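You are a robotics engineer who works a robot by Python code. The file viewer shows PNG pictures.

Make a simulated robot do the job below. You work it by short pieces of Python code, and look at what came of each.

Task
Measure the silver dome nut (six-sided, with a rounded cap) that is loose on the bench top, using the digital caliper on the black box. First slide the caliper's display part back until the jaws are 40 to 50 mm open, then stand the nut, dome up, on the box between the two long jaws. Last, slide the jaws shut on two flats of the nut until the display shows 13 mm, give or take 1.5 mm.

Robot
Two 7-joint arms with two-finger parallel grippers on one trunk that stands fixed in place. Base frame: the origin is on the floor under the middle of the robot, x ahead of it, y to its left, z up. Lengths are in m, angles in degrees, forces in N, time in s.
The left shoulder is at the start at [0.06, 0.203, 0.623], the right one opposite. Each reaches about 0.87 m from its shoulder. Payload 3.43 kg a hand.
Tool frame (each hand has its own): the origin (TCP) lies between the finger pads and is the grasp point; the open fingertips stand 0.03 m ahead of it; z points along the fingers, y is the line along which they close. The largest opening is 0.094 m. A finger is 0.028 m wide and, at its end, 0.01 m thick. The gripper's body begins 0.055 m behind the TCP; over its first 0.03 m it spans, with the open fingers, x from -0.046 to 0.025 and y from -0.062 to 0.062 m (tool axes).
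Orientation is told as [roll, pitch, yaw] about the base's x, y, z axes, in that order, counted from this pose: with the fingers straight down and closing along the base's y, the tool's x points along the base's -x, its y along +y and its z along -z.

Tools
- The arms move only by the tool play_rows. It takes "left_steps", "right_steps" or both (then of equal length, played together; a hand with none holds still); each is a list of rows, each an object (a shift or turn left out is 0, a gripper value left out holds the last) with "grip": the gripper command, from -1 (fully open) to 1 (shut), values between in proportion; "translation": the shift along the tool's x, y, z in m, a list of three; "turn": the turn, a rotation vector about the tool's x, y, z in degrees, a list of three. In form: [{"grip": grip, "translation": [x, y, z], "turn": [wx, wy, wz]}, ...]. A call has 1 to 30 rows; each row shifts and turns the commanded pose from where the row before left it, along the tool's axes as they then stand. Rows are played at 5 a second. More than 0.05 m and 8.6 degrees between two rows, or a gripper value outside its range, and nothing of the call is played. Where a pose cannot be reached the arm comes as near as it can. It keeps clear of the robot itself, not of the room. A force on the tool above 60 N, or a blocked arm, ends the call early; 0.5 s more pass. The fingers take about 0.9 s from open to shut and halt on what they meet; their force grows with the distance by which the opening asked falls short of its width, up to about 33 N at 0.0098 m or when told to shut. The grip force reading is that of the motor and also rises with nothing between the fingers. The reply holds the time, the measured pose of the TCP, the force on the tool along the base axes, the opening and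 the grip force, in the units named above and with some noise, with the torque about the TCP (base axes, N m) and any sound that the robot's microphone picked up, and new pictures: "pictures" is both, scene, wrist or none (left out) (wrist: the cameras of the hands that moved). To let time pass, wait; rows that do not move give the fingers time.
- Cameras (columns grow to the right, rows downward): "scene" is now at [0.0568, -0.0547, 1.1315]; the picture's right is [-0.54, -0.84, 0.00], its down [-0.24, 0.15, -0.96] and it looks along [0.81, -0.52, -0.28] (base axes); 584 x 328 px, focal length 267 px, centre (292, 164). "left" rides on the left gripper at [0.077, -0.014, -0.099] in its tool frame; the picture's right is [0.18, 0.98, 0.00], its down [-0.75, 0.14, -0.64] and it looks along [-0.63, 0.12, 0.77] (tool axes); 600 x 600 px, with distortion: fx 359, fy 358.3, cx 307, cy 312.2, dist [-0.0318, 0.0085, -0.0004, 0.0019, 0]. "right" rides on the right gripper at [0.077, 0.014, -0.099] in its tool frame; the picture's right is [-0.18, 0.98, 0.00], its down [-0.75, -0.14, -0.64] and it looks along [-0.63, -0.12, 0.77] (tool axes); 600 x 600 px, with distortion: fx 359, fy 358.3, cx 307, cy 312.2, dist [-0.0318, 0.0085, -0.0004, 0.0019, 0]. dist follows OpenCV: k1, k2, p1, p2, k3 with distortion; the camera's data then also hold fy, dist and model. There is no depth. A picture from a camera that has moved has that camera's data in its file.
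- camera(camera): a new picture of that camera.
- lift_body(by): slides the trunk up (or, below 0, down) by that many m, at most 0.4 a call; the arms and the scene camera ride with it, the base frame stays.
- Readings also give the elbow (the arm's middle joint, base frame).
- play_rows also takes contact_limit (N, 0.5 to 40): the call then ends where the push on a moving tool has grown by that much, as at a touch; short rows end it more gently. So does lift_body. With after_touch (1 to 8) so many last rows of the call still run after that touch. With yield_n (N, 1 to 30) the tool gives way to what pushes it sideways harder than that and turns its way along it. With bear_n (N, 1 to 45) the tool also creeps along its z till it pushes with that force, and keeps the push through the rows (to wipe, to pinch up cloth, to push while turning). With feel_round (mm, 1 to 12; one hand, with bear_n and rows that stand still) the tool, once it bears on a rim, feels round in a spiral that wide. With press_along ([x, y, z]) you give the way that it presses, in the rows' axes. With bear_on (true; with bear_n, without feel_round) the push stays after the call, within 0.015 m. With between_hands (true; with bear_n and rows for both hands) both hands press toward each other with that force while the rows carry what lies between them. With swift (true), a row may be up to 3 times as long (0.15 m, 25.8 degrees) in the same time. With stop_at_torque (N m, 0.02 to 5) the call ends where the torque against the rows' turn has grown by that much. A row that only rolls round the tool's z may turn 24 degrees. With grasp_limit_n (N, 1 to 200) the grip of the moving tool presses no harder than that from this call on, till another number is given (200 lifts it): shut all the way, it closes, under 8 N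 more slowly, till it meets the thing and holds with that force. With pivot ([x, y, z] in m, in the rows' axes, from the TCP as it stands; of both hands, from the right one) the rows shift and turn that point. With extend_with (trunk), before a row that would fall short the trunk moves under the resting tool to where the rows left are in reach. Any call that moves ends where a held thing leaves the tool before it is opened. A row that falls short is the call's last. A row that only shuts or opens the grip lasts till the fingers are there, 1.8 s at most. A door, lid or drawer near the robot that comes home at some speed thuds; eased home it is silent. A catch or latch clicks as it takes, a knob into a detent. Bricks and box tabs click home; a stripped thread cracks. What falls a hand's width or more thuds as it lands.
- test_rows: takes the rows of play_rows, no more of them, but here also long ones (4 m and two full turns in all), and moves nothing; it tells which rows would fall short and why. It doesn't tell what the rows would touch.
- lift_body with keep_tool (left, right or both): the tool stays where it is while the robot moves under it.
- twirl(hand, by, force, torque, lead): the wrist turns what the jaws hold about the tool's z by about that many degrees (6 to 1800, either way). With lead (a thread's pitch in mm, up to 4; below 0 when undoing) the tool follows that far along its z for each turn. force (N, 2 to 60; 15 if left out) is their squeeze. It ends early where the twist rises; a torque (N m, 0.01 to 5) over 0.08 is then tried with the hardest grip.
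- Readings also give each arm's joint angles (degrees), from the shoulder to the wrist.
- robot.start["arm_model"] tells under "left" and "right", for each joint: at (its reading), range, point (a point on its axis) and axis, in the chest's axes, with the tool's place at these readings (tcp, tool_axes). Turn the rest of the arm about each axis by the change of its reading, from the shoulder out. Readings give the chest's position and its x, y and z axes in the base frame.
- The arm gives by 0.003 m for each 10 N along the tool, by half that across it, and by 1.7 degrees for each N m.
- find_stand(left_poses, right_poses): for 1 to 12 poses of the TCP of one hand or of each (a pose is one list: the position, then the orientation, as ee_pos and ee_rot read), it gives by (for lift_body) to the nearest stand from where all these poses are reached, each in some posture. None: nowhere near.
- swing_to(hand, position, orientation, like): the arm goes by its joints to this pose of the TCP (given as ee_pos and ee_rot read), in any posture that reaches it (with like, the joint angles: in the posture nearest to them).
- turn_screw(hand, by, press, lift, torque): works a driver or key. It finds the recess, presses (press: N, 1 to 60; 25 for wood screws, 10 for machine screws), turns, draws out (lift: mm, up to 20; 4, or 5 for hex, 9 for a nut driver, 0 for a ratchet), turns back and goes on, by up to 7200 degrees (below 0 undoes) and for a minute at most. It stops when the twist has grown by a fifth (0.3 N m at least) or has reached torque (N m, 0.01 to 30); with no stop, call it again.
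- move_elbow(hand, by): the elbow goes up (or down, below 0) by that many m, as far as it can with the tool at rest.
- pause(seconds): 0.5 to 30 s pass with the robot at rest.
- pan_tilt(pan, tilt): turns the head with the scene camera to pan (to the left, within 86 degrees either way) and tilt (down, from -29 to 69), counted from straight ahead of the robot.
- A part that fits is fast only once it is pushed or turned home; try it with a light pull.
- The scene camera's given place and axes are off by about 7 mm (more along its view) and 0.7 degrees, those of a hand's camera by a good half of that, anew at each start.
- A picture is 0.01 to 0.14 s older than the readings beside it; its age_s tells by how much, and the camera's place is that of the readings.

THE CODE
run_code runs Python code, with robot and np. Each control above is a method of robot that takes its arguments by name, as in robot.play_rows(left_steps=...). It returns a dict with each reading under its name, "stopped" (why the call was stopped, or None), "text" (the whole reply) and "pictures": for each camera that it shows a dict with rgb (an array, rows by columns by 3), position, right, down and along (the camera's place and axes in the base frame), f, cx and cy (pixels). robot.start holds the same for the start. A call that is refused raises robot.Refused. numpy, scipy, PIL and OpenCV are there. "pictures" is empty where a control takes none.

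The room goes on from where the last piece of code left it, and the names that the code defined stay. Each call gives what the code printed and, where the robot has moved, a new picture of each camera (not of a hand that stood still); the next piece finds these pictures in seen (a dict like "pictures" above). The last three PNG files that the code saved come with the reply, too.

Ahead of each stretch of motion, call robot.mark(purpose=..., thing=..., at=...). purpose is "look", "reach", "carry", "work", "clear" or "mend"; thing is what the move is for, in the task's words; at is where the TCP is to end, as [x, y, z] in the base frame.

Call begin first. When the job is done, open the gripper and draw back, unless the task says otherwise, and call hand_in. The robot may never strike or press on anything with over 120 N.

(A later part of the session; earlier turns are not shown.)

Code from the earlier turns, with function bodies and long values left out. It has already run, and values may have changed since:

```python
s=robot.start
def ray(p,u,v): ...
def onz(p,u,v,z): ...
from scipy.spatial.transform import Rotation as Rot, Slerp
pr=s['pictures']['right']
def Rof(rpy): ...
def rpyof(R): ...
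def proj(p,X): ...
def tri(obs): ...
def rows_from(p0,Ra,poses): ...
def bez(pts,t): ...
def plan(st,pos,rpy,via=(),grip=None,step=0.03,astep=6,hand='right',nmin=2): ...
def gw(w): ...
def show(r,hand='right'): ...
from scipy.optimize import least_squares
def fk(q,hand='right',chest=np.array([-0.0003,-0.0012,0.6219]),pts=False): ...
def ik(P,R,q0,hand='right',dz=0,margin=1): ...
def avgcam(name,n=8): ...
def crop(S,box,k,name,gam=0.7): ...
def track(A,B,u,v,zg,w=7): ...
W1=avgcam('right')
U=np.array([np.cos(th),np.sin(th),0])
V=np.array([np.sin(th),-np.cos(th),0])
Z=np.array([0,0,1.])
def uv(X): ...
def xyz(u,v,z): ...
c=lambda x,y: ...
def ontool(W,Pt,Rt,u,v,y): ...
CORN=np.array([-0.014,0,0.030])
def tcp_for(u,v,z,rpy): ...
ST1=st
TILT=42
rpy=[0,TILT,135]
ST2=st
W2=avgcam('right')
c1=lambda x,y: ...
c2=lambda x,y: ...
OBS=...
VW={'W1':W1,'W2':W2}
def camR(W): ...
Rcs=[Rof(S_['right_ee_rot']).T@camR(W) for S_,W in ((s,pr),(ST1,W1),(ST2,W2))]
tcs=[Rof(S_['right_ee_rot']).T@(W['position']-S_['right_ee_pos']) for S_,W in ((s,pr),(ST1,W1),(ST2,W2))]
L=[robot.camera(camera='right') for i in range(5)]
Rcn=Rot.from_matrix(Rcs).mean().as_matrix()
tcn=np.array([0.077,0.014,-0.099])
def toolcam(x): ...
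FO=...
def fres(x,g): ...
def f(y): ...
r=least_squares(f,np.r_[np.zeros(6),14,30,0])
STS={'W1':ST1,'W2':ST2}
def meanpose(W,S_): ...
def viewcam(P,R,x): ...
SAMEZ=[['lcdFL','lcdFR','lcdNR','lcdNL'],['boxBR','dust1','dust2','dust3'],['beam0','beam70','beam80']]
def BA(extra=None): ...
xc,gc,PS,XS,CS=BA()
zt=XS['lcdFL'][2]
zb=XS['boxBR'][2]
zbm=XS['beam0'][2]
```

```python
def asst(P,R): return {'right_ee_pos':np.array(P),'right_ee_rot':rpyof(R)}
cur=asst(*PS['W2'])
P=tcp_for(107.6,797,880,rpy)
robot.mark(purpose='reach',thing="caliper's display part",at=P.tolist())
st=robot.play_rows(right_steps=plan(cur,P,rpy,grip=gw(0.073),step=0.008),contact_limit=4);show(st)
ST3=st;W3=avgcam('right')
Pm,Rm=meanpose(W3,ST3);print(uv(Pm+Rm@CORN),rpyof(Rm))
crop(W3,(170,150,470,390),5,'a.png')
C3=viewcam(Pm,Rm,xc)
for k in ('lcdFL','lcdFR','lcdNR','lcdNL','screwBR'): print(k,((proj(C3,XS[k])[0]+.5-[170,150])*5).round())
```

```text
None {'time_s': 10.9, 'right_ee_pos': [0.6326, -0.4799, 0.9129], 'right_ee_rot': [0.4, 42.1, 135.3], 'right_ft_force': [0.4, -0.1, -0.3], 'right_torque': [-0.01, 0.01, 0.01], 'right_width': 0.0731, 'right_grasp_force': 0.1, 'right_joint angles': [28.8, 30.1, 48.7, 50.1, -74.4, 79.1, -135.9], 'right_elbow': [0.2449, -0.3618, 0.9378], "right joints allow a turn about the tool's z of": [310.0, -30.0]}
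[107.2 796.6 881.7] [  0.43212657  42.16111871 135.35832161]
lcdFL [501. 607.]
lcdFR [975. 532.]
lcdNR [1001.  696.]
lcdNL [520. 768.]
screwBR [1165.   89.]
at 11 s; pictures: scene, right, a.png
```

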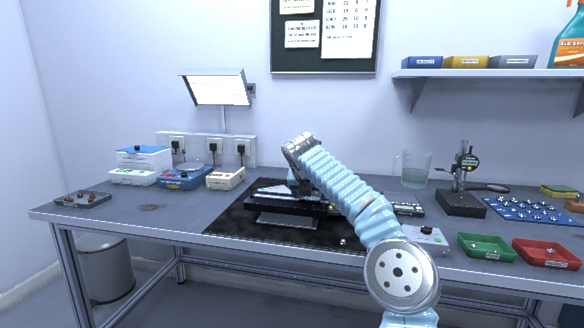

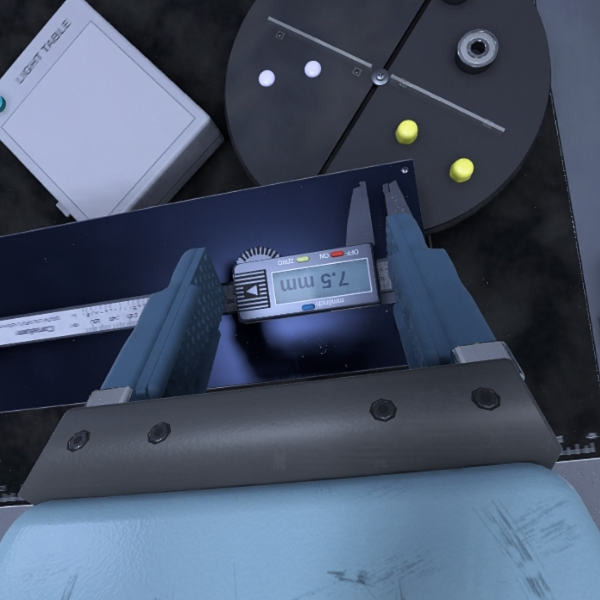

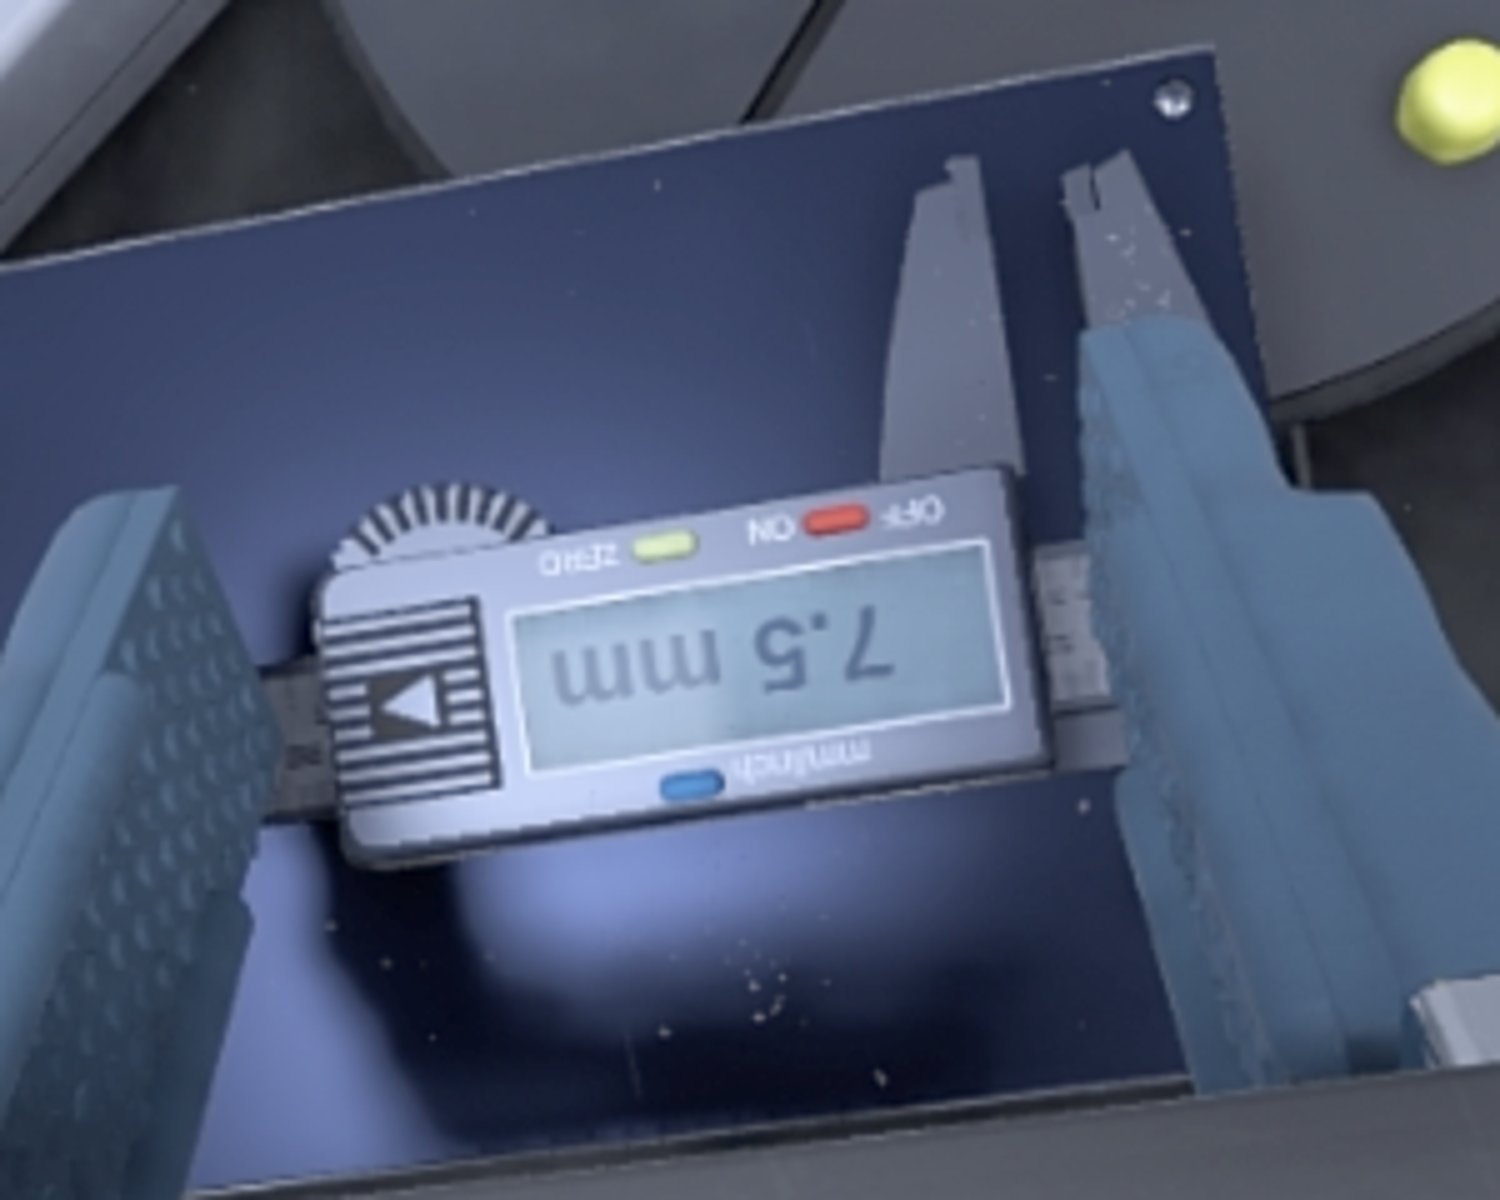

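```python
c3=lambda x,y:(170+x/5-.5,150+y/5-.5)
for k,q in {'lcdFL':(509,612),'lcdFR':(986,542),'lcdNR':(1009,707),'lcdNL':(529,774),'red':(836,520),'yel':(665,546),'blue':(692,785),'screwBR':(1173,98),'boxBR':(1213,46),'dust2':(1084,805),'movtip':(978,155),'movtip2':(917,194),'fixtip':(1062,174),'fixout':(1128,148),'beam0':(1059,645),'beam70':(304,757)}.items(): OBS[k].append(('W3',c3(*q)))
OBS['dust4']=[('W2',c2(852,1276)),('W3',c3(881,1077))]
OBS['dust5']=[('W2',c2(1053,452)),('W3',c3(1050,377))]
SAMEZ[1]+=['dust4','dust5']
VW['W3']=W3;STS['W3']=ST3
FO+=[(-1,1,.0731,c3(178,485)),(-1,-1,.0731,c3(283,738)),(1,1,.0731,c3(1082,333))]
xc,gc,PS,XS,CS=BA()
for k in XS: print(k,uv(XS[k]))
print('corner now',uv(PS['W3'][0]+PS['W3'][1]@CORN),rpyof(PS['W3'][1]))
```

```text
cost 29.996308778616694 91 [ 2.35  4.4  -1.35 -0.15  0.04 -0.33] [13.75 30.2   0.46] [[-0.27 -0.97 -0.31 -0.02  0.01 -0.12]
 [-0.27  1.04  0.2   0.07 -0.01  0.03]
 [ 0.58 -0.04  0.11 -0.03 -0.    0.04]]
lcdFL [120.9 805.  887.1]
lcdFR [ 79.2 805.1 887.1]
lcdNR [ 79.1 790.8 887. ]
lcdNL [121.  790.7 887.1]
red [ 91.5 808.8 888. ]
yel [106.5 808.8 887.7]
blue [106.8 787.8 887.9]
screwBR [ 55.  847.  870.9]
boxBR [ 50.6 851.4 870.8]
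dust1 [137.1 833.  870.8]
dust2 [ 72.5 782.  870.9]
dust3 [103.2 767.  870.7]
movtip [ 74.3 842.4 877. ]
movtip2 [ 80.4 838.9 879.2]
fixtip [ 67.  839.4 876.5]
fixout [ 61.2 840.1 878.6]
jawdust [ 60.6 824.8 881.2]
small1 [ 67.2 769.4 875.6]
beam0 [ 73.4 796.3 879.2]
beam70 [143.6 796.  879.1]
beam80 [153.7 796.1 879. ]
tabscrew [-70.1 752.1 802.9]
dust4 [ 94.6 759.2 870.8]
dust5 [ 70.  822.4 870.8]
corner now [107.6 797.1 881.9] [  0.45352424  42.18307309 135.41001696]
at 11 s; pictures: none, as the robot has not moved
```

```python
CMD=asst(*PS['W3'])
def go(poses,**kw):
    global CMD,st
    rows=rows_from(CMD['right_ee_pos'],Rof(CMD['right_ee_rot']),poses)
    st=robot.play_rows(right_steps=rows,**kw);show(st)
    CMD=asst(poses[-1][0],poses[-1][1]) if st['stopped'] is None else asst(st['right_ee_pos'],Rof(st['right_ee_rot']))
    return st
def look(name):
    W=avgcam('right');VW_all[name]=(W,st);Pm,Rm=meanpose(W,st);print('corner',uv(Pm+Rm@CORN),rpyof(Rm).round(2));return W
VW_all={}
rpy=[0,TILT,135.2]
P=tcp_for(107.3,797.5,880.4,rpy)
robot.mark(purpose='reach',thing="caliper's display part",at=P.tolist())
go([(P,Rof(rpy),gw(0.069)),(P,Rof(rpy),1)],grasp_limit_n=12)
W4=look('W4');crop(W4,(170,150,470,390),5,'a.png')
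```

```text
None {'time_s': 12.4, 'right_ee_pos': [0.6321, -0.4812, 0.9122], 'right_ee_rot': [-0.2, 41.9, 134.8], 'right_ft_force': [0.5, -1.7, 1.7], 'right_torque': [-0.03, -0.04, 0.02], 'right_width': 0.0631, 'right_grasp_force': 9.8, 'right_joint angles': [30.3, 30.6, 51.4, 50.3, -75.6, 79.6, -135.4], 'right_elbow': [0.2422, -0.3686, 0.937], "right joints allow a turn about the tool's z of": [310.0, -30.0]}
corner [107.4 797.4 880.6] [ -0.21  41.95 134.85]
at 12 s; pictures: scene, right, a.png
```

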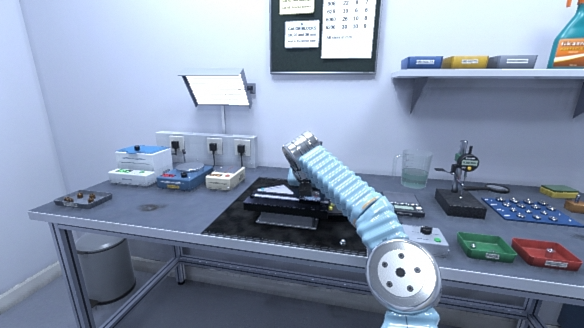

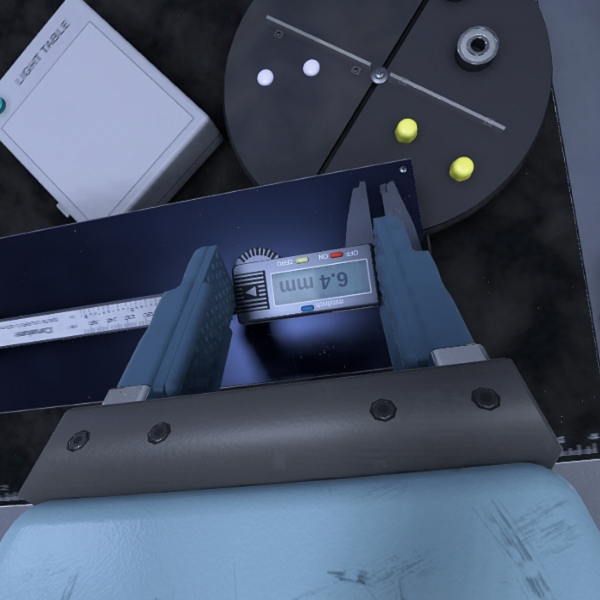

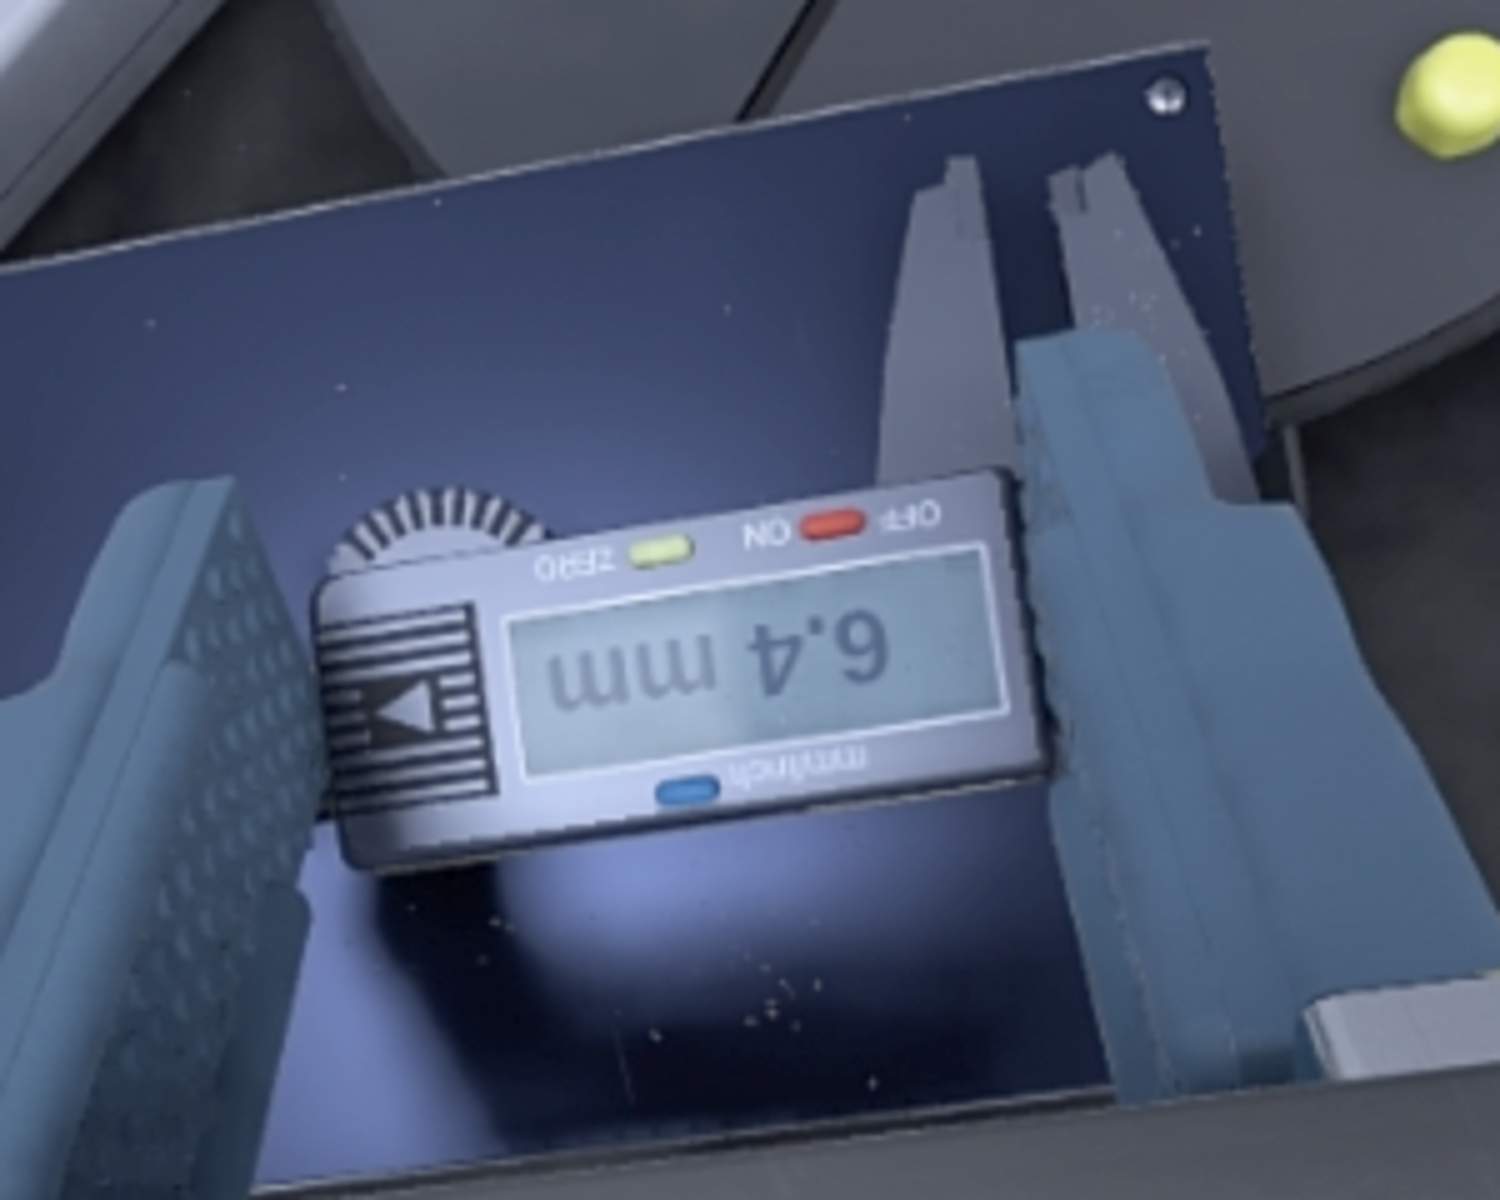

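```python
UB=U*np.cos(np.radians(.15))-V*np.sin(np.radians(.15))
Pg=CMD['right_ee_pos'].copy()
robot.mark(purpose='work',thing="caliper's display part",at=(Pg+UB*0.041).tolist())
go([(Pg+UB*0.041*k/9,Rof(rpy),None) for k in range(1,10)],contact_limit=14)
W5=look('W5');crop(W5,(200,120,560,390),4,'a.png')
```

```text
None {'time_s': 14.6, 'right_ee_pos': [0.6612, -0.4517, 0.9115], 'right_ee_rot': [-0.2, 41.9, 134.8], 'right_ft_force': [0.3, 0.0, 1.9], 'right_torque': [-0.02, 0.0, -0.09], 'right_width': 0.0631, 'right_grasp_force': 9.3, 'right_joint angles': [20.7, 36.3, 48.3, 41.2, -79.6, 82.8, -136.0], 'right_elbow': [0.2786, -0.3441, 0.9204], "right joints allow a turn about the tool's z of": [310.0, -30.0]}
corner [148.2 797.3 880.8] [ -0.24  41.96 134.71]
at 15 s; pictures: scene, right, a.png
```

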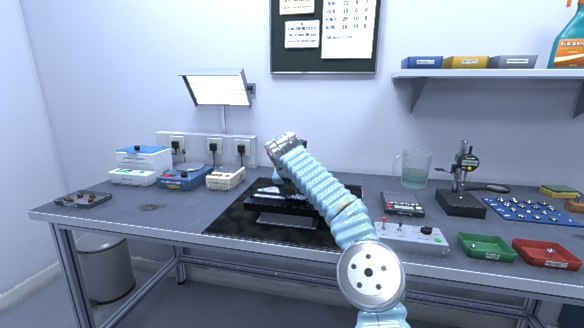

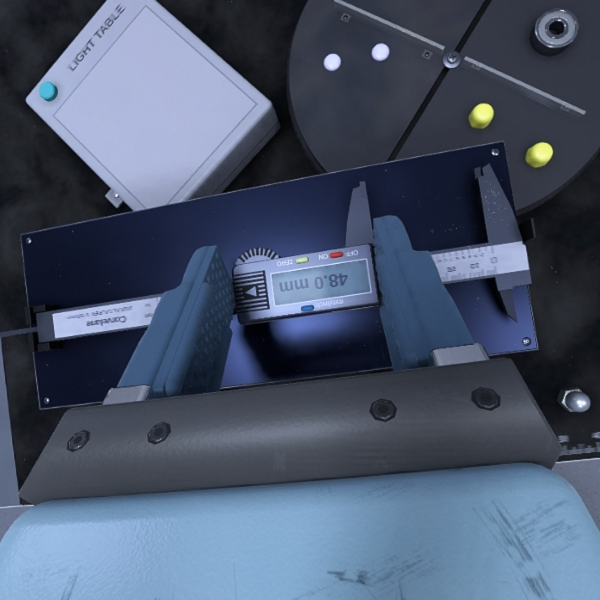

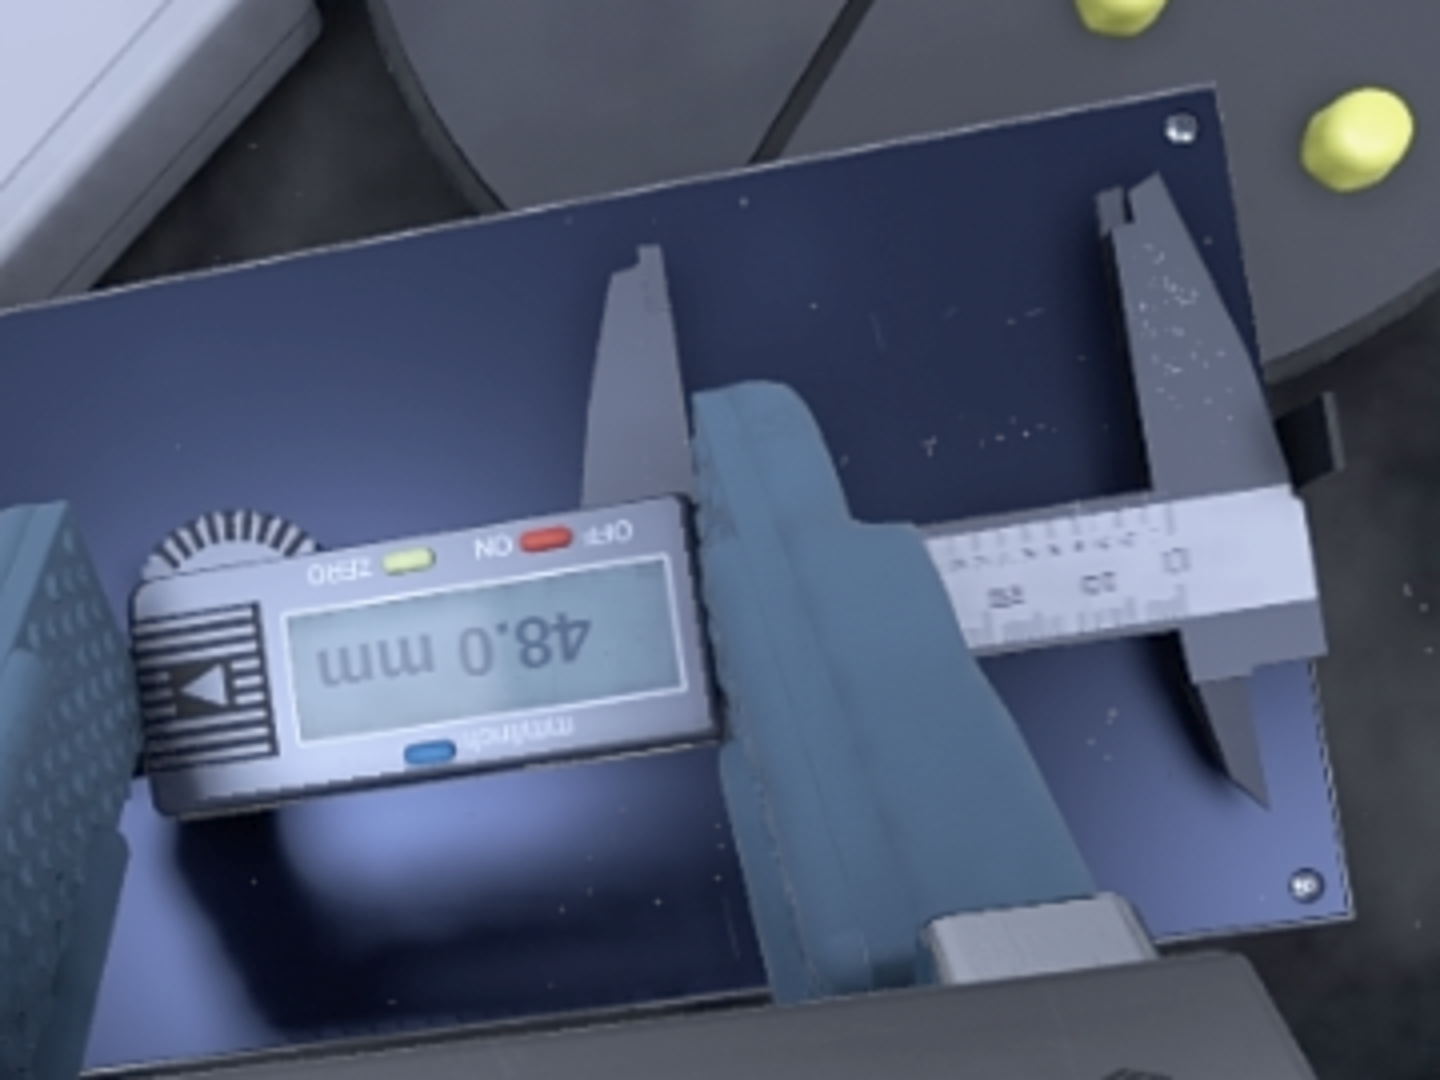

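```python
c5=lambda x,y:(200+x/4-.5,120+y/4-.5)
VW['W5']=W5;STS['W5']=st
for k,q in {'screwBR':(1181,128),'boxBR':(1215,85),'fixtip':(1097,192),'fixout':(1158,172)}.items(): OBS[k].append(('W5',c5(*q)))
OBS['screwFR']=[('W1',c1(1186,1139)),('W5',c5(1305,885))]
OBS['boxFR']=[('W1',c1(1240,1172)),('W5',c5(1352,916))]
OBS['beamendN']=[('W1',c1(1148,730)),('W5',c5(1318,596))]
SAMEZ[1]+=['boxFR'];SAMEZ[2]+=['beamendN']
xc,gc,PS,XS,CS=BA()
for k in ('lcdFL','boxBR','boxFR','fixtip','fixout','beam0','tabscrew'): print(k,uv(XS[k]))
print('corner now',uv(PS['W5'][0]+PS['W5'][1]@CORN))
crop(W5,(550,376,600,426),16,'a.png',0.8)
cn=lambda x,y:(362+x/20-.5,217+y/20-.5)
for z in (0.803,0.808):
    HX=[onz(CS['W1'],*cn(*q),z) for q in [(478,203),(608,357),(542,540),(352,594),(208,435),(280,245)]]
    H=np.array([uv(h) for h in HX]);d=H-H.mean(0);print(H.mean(0),np.degrees(np.arctan2(d[:,1],d[:,0]))%60,((proj(CS['W5'],np.array(HX))+.5-[550,376])*16).round())
def cpath(ctrl,rpy0,rpy1,n,grips=None,rot=(0,1)):
    ts=np.linspace(0,1,300);C=np.array([bez(ctrl,t) for t in ts]);L=np.r_[0,np.cumsum(np.linalg.norm(np.diff(C,axis=0),axis=1))]
    out=[]
    for i in range(1,n+1):
        x=i/n;e=min(1,0.3*x+0.7*(3*x*x-2*x**3));q=bez(ctrl,np.interp(e*L[-1],L,ts))
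        k=np.clip((e-rot[0])/(rot[1]-rot[0]),0,1);r_=np.array(rpy0)*(1-k)+np.array(rpy1)*k
        out.append((tcp_for(*q,r_),Rof(r_),grips(e) if grips else None))
    return out
def cnow(): return uv(CMD['right_ee_pos']+Rof(CMD['right_ee_rot'])@CORN)
c0=cnow()
path=cpath([c0,c0+[0,-8,50],(70,725,920),(8,695,890),(6,707,836)],rpy,[0,TILT,107],14,lambda e:gw(np.interp(e,[0.15,0.8],[.073,.034])),rot=(.1,.9))
for P_,R_,g in path: print(uv(P_+R_@CORN),rpyof(R_).round(0),round((1-g)*47))
print(robot.test_rows(right_steps=rows_from(CMD['right_ee_pos'],Rof(CMD['right_ee_rot']),path))['text'])
```

```text
cost 34.53465889339506 104 [ 2.5   4.24 -1.26 -0.21  0.11 -0.31] [13.76 30.19  0.44] [[-0.3  -0.92 -0.31 -0.03  0.   -0.12]
 [-0.24  1.06  0.11  0.07 -0.    0.03]
 [ 0.56 -0.03 -0.02 -0.03 -0.    0.03]
 [ 0.01 -0.04  0.21  0.03  0.01  0.01]]
lcdFL [121.  805.  886.7]
boxBR [ 50.5 851.4 870.6]
boxFR [ 50.2 756.1 870.6]
fixtip [ 67.  839.5 876.1]
fixout [ 61.2 840.1 878.2]
beam0 [ 73.4 796.4 878.6]
tabscrew [-70.2 752.  803. ]
corner now [148.2 797.3 881. ]
[  2.71666667 712.86666667 803.        ] [56.8854343  58.29018596 56.2758684  54.66818418 58.11051521 57.53798531] [[446. 190.]
 [590. 355.]
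 [521. 541.]
 [313. 587.]
 [154. 416.]
 [231. 224.]]
[  3.28333333 712.36666667 808.        ] [56.99787225 58.26053264 56.0683252  54.53300013 58.09481377 57.55676141] [[514. 233.]
 [659. 398.]
 [588. 585.]
 [379. 632.]
 [219. 460.]
 [297. 267.]]
[147.7 795.8 887.2] [  0.  42. 135.] 73
[144.1 791.3 896.8] [  0.  42. 135.] 73
[135.7 783.1 905.3] [  0.  42. 134.] 73
[123.1 772.4 910.5] [  0.  42. 131.] 69
[108.  760.4 912.3] [  0.  42. 128.] 63
[ 91.3 748.2 911.1] [  0.  42. 124.] 58
[ 73.9 736.3 907. ] [  0.  42. 121.] 52
[ 56.6 725.4 900.4] [ -0.  42. 118.] 46
[ 40.4 716.2 891.3] [  0.  42. 114.] 41
[ 26.3 709.4 879.9] [  0.  42. 111.] 35
[ 15.7 705.6 866.8] [  0.  42. 109.] 34
[  9.3 704.7 853.7] [  0.  42. 107.] 34
[  6.6 705.7 842.9] [  0.  42. 107.] 34
[  6. 707. 836.] [  0.  42. 107.] 34
every row is in reach
at 15 s; pictures: scene, a.png
```

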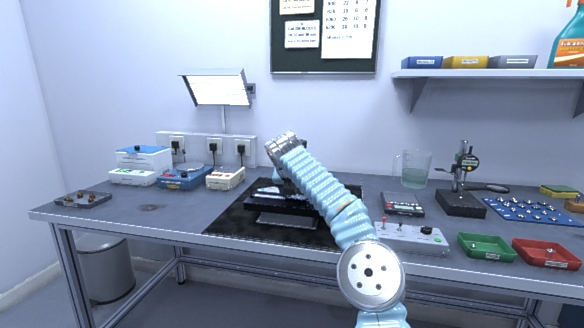

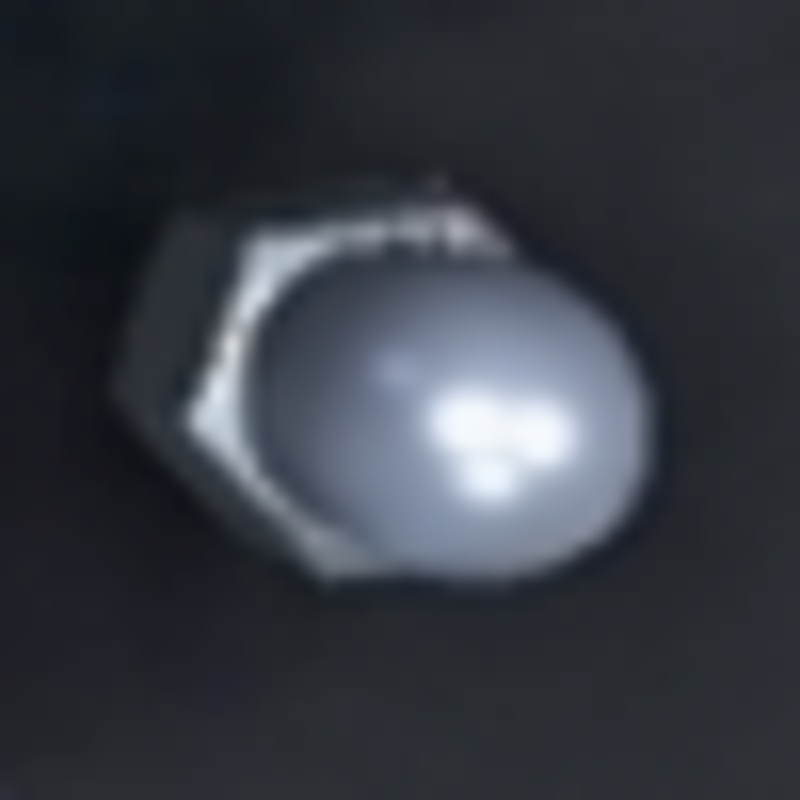

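```python
rpyN=[0,TILT,108.2]
path=cpath([c0,c0+[0,-8,50],(70,725,920),(8,695,890),(4.5,710,828)],rpy,rpyN,14,lambda e:gw(np.interp(e,[0.15,0.8],[.073,.032])),rot=(.1,.9))
robot.mark(purpose='clear',thing="caliper's display part",at=CMD['right_ee_pos'].tolist())
go([(CMD['right_ee_pos'],Rof(rpy),gw(0.073))])
robot.mark(purpose='reach',thing="silver dome nut",at=path[-1][0].tolist())
go(path)
W6=look('W6');crop(W6,(220,190,400,350),8,'a.png');crop(W6,(0,0,300,250),4,'b.png')
```

```text
None {'time_s': 15.1, 'right_ee_pos': [0.6619, -0.4518, 0.9112], 'right_ee_rot': [-0.1, 41.9, 135.1], 'right_ft_force': [1.4, 0.0, 2.2], 'right_mean force': [0.14, 0.15, 2.5], 'right_torque': [-0.06, -0.01, 0.02], 'right_width': 0.073, 'right_grasp_force': 0.0, 'right_joint angles': [20.8, 36.2, 48.4, 41.5, -79.5, 82.6, -136.2], 'right_elbow': [0.2774, -0.3412, 0.9217], "right joints allow a turn about the tool's z of": [310.0, -30.0]}
None {'time_s': 18.4, 'right_ee_pos': [0.5023, -0.4885, 0.8569], 'right_ee_rot': [-0.1, 41.7, 108.1], 'right_ft_force': [-0.2, 0.1, 0.2], 'right_torque': [0.01, 0.01, -0.03], 'right_width': 0.0339, 'right_grasp_force': 0.1, 'right_joint angles': [43.1, 9.9, 44.3, 86.0, -67.9, 77.4, -100.3], 'right_elbow': [0.1394, -0.3566, 0.9922], "right joints allow a turn about the tool's z of": [270.0, -70.0]}
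corner [  5.6 709.3 826.4] [-8.0000e-02  4.1760e+01  1.0815e+02]
at 18 s; pictures: scene, right, a.png, b.png
```

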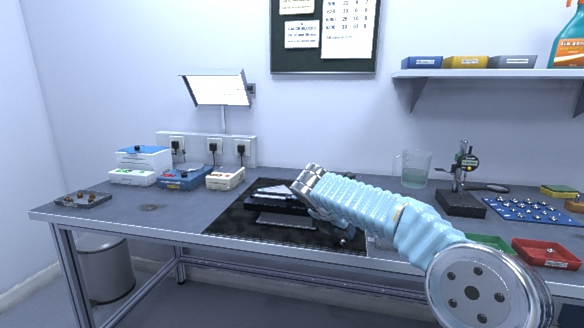

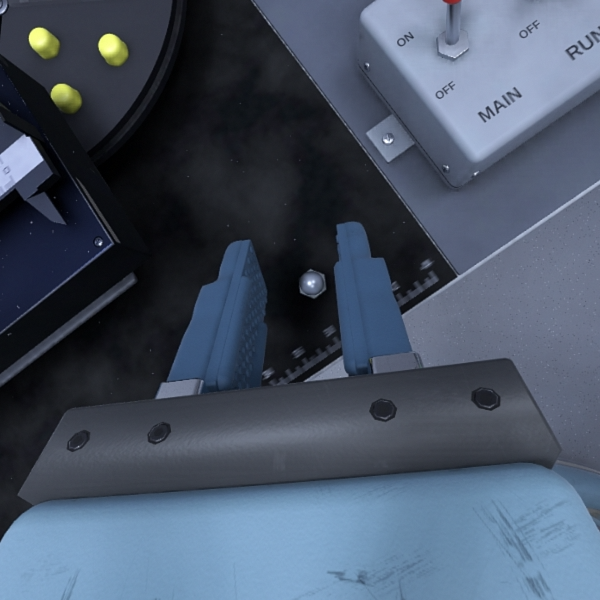

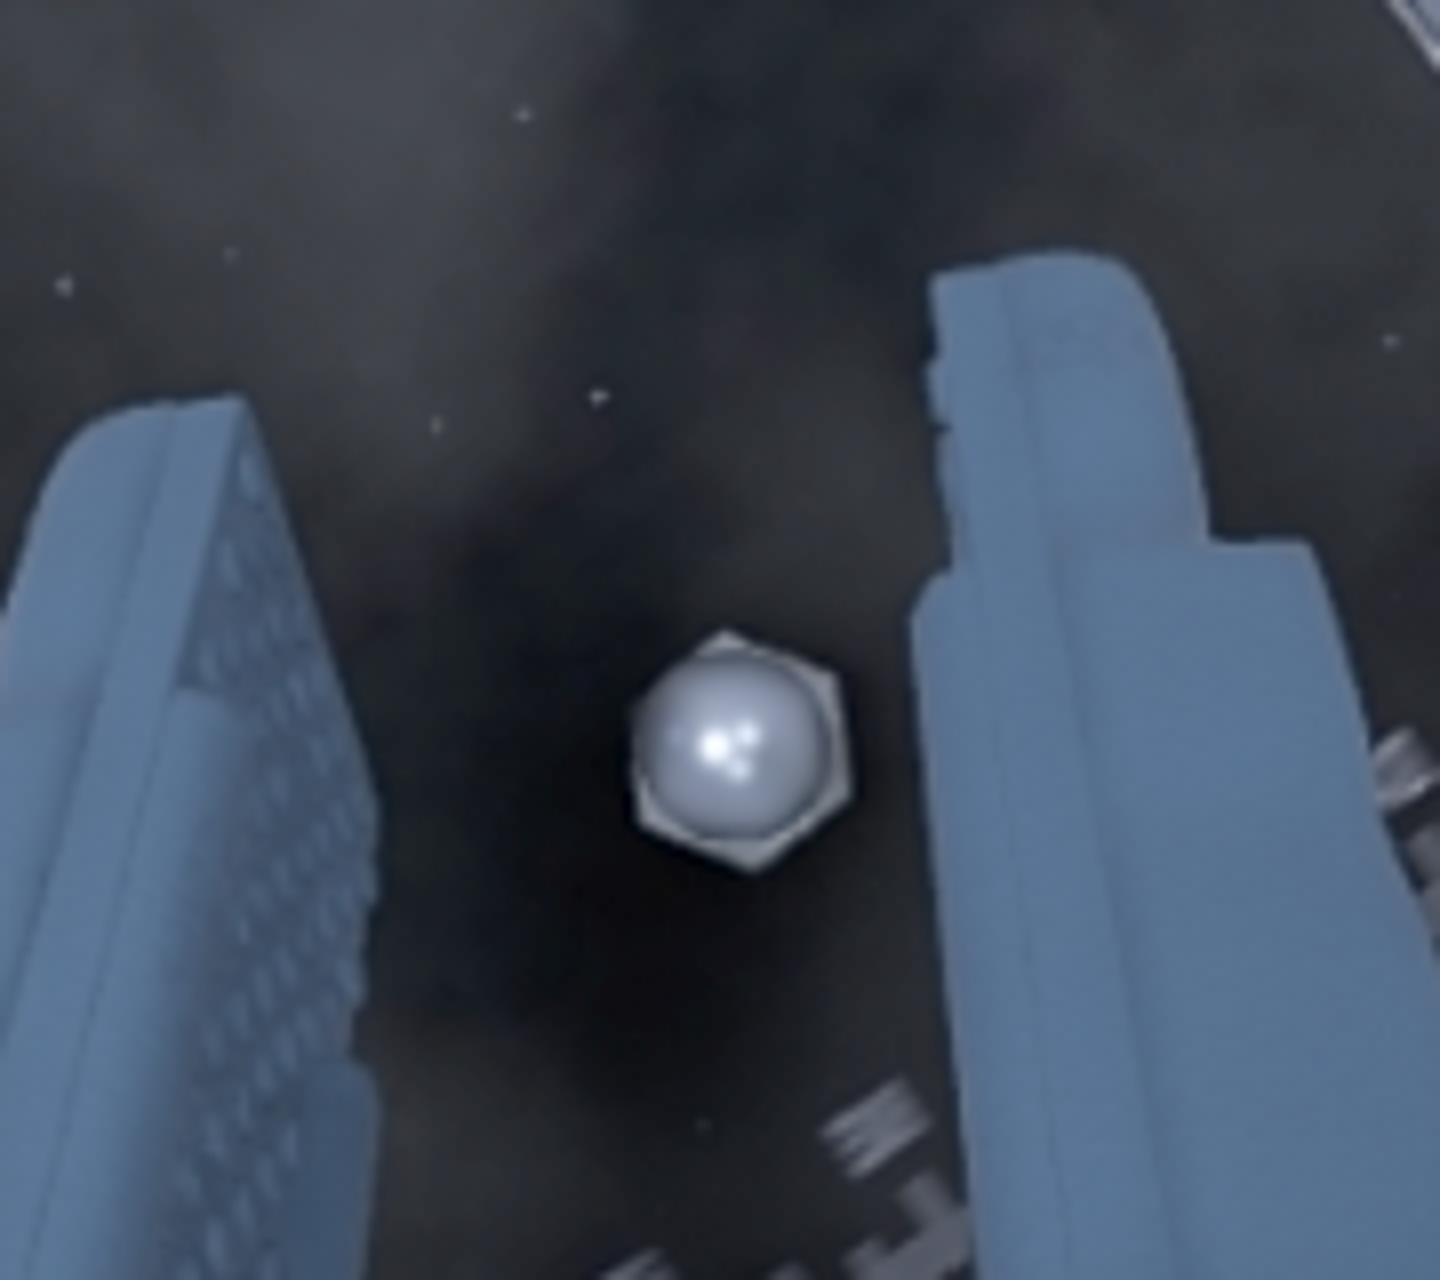

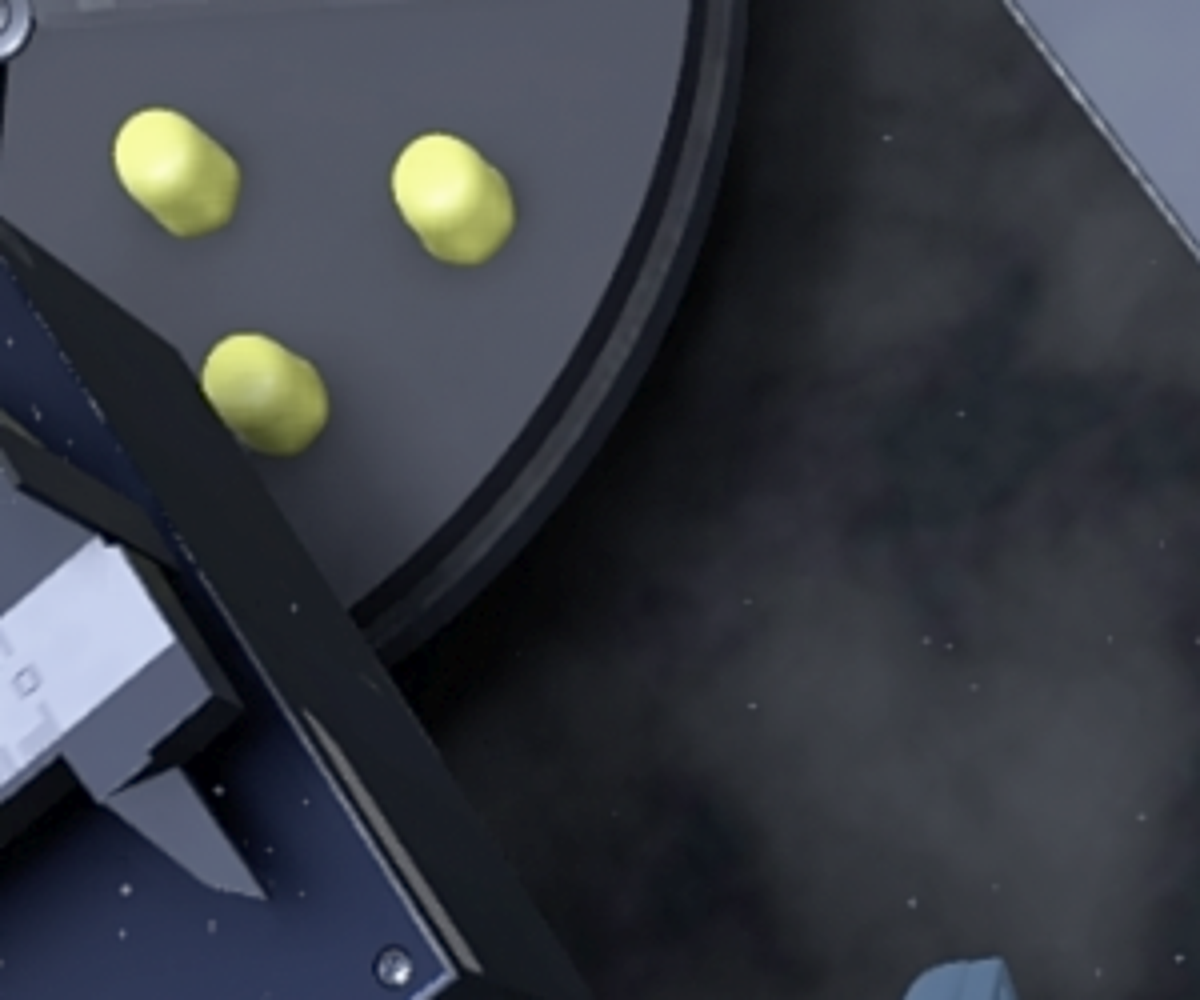

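```python
c6=lambda x,y:(220+x/8-.5,190+y/8-.5)
c6b=lambda x,y:(x/4-.5,y/4-.5)
cn5=lambda x,y:(550+x/16-.5,376+y/16-.5)
VW['W6']=W6;STS['W6']=st
OBS['screwFR'].append(('W6',c6b(393,966)));OBS['boxFR'].append(('W6',c6b(455,972)));OBS['beamendN'].append(('W6',c6b(174,642)));OBS['tabscrew'].append(('W6',(387.6,138.3)))
h1=[(280,245),(478,203),(608,357),(542,540),(352,594),(208,435)]
h6=[(724,628),(836,674),(855,796),(754,875),(640,826),(628,706)]
h5={0:(250,238),1:(462,203),4:(325,588),5:(186,422)}
for i in range(6):
    OBS['n%d'%i]=[('W1',cn(*h1[i])),('W6',c6(*h6[i]))]+([('W5',cn5(*h5[i]))] if i in h5 else [])
SAMEZ.append(['n%d'%i for i in range(6)])
FO+=[(-1,1,.0339,c6(245,396)),(-1,-1,.0339,c6(383,808)),(1,1,.0339,c6(931,273))]
xc,gc,PS,XS,CS=BA()
for k in ('lcdFL','boxBR','boxFR','fixtip','fixout','beam0','tabscrew'): print(k,uv(XS[k]))
print('corner now',uv(PS['W6'][0]+PS['W6'][1]@CORN),rpyof(PS['W6'][1]),'cmd',cnow())
H=np.array([uv(onz(CS['W6'],*c6(*q),XS['n0'][2])) for q in h6]);d=H-H.mean(0);print(H.mean(0),np.degrees(np.arctan2(d[:,1],d[:,0]))%60,np.hypot(d[:,0],d[:,1]))
print(fres(xc,gc).round(1))
```

```text
cost 564.5680373072564 138 [ 2.94  4.13 -1.48 -0.29  0.16 -0.26] [13.77 30.36  0.59] [[-0.3  -0.57 -0.09 -0.04  0.02 -0.2 ]
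 [-0.16  1.1   0.07  0.05  0.01  0.01]
 [ 0.56 -0.01 -0.13 -0.03 -0.    0.02]
 [-0.06  0.07 -0.27 -0.08 -0.    0.08]
 [-0.   -0.42  0.43  0.1  -0.06 -0.  ]]
lcdFL [121.  805.  886.7]
boxBR [ 50.3 851.4 870.5]
boxFR [ 50.1 755.9 870.5]
fixtip [ 66.9 839.5 875.9]
fixout [ 61.  840.1 878. ]
beam0 [ 73.3 796.3 878.5]
tabscrew [-71.1 751.5 802.3]
corner now [  5.3 709.5 826.8] [ -0.19989002  41.6842404  108.06913805] cmd [  4.5 710.  828. ]
[  2.65 712.3  804.3 ] [57.20699383 56.35551049 56.4087182  57.84162607 57.83892051 56.82148834] [7.98326374 7.86590745 8.0431648  8.02947694 7.95565836 7.76611228]
[-0.2 -0.1  0.1 -0.2  0.4  0.4  0.  -0.9  0.2 -0.4  0.2  0.3 -0.4 -0.1
  0.4 -0.9 -0.2 -0.1  0.   0.7 -0.2  0.1  0.2 -0.3 -0.3  1.2 -0.1  0.7]
at 18 s; pictures: none, as the robot has not moved
```

```python
for i in range(6):
    OBS['n%d'%i]=[('W1',cn(*h1[i])),('W6',c6(*h6[i-1]))]+([('W5',cn5(*h5[i]))] if i in h5 else [])
xc,gc,PS,XS,CS=BA()
for k in ('lcdFL','boxBR','boxFR','fixtip','fixout','beam0','tabscrew'): print(k,uv(XS[k]))
print('corner now',uv(PS['W6'][0]+PS['W6'][1]@CORN),rpyof(PS['W6'][1]),'cmd',cnow())
H=np.array([uv(onz(CS['W6'],*c6(*q),XS['n0'][2])) for q in h6]);d=H-H.mean(0);print(H.mean(0),np.degrees(np.arctan2(d[:,1],d[:,0]))%60,np.hypot(d[:,0],d[:,1]))
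for dz in (5,6,6.5,7): print(dz,((proj(CS['W5'],XS['n5']-Z*dz/1000)+.5-[550,376])*16).round())
```

```text
cost 47.53724350549278 138 [ 3.1   4.28 -1.44 -0.37  0.12 -0.26] [13.78 30.29  0.6 ] [[-0.41 -0.75 -0.17 -0.07  0.01 -0.12]
 [-0.23  1.08 -0.01  0.05  0.01  0.04]
 [ 0.51  0.02 -0.2  -0.03 -0.    0.03]
 [ 0.05  0.12  0.17  0.03  0.02  0.  ]
 [ 0.09 -0.35  0.2   0.04 -0.05 -0.02]]
lcdFL [121.  804.9 886.7]
boxBR [ 50.4 851.2 870.5]
boxFR [ 50.  755.8 870.6]
fixtip [ 66.9 839.4 875.9]
fixout [ 61.  839.9 878.1]
beam0 [ 73.3 796.2 878.5]
tabscrew [-71.  751.4 802.3]
corner now [  5.4 709.6 826.6] [ -0.16396648  41.74515461 108.07385738] cmd [  4.5 710.  828. ]
[  2.76666667 712.2        804.7       ] [57.64597536 56.36321112 56.51073462 57.73636302 57.83438475 56.92452394] [7.90217973 7.88254048 7.9137714  8.02170666 7.93900358 7.757004  ]
5 [[107. 396.]]
6 [[ 93. 390.]]
6.5 [[ 86. 387.]]
7 [[ 79. 385.]]
at 18 s; pictures: none, as the robot has not moved
```

```python
rpyN=[0,TILT,108.0]
zs=[823,818,813,808.5,805.5,804,803,802.2,801.5]
poses=[]
for i,z in enumerate(zs):
    k=min(1,(i+1)/3);poses.append((tcp_for(4.5+(2.3-4.5)*k,710+2.4*k,z,rpyN),Rof(rpyN),gw(0.026)))
robot.mark(purpose='reach',thing="silver dome nut",at=poses[-1][0].tolist())
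go(poses,contact_limit=2.5)
W7=look('W7');crop(W7,(220,190,400,350),8,'a.png')
```

```text
None {'time_s': 20.3, 'right_ee_pos': [0.5015, -0.4919, 0.8319], 'right_ee_rot': [-0.3, 42.0, 107.8], 'right_ft_force': [0.5, 0.8, -0.2], 'right_torque': [-0.02, 0.02, 0.0], 'right_width': 0.025, 'right_grasp_force': 0.1, 'right_joint angles': [44.2, 9.6, 43.0, 90.4, -68.8, 73.5, -97.1], 'right_elbow': [0.1389, -0.3551, 0.9906], "right joints allow a turn about the tool's z of": [270.0, -70.0]}
corner [  2.7 711.5 801.5] [ -0.31  42.03 107.89]
at 20 s; pictures: scene, right, a.png
```

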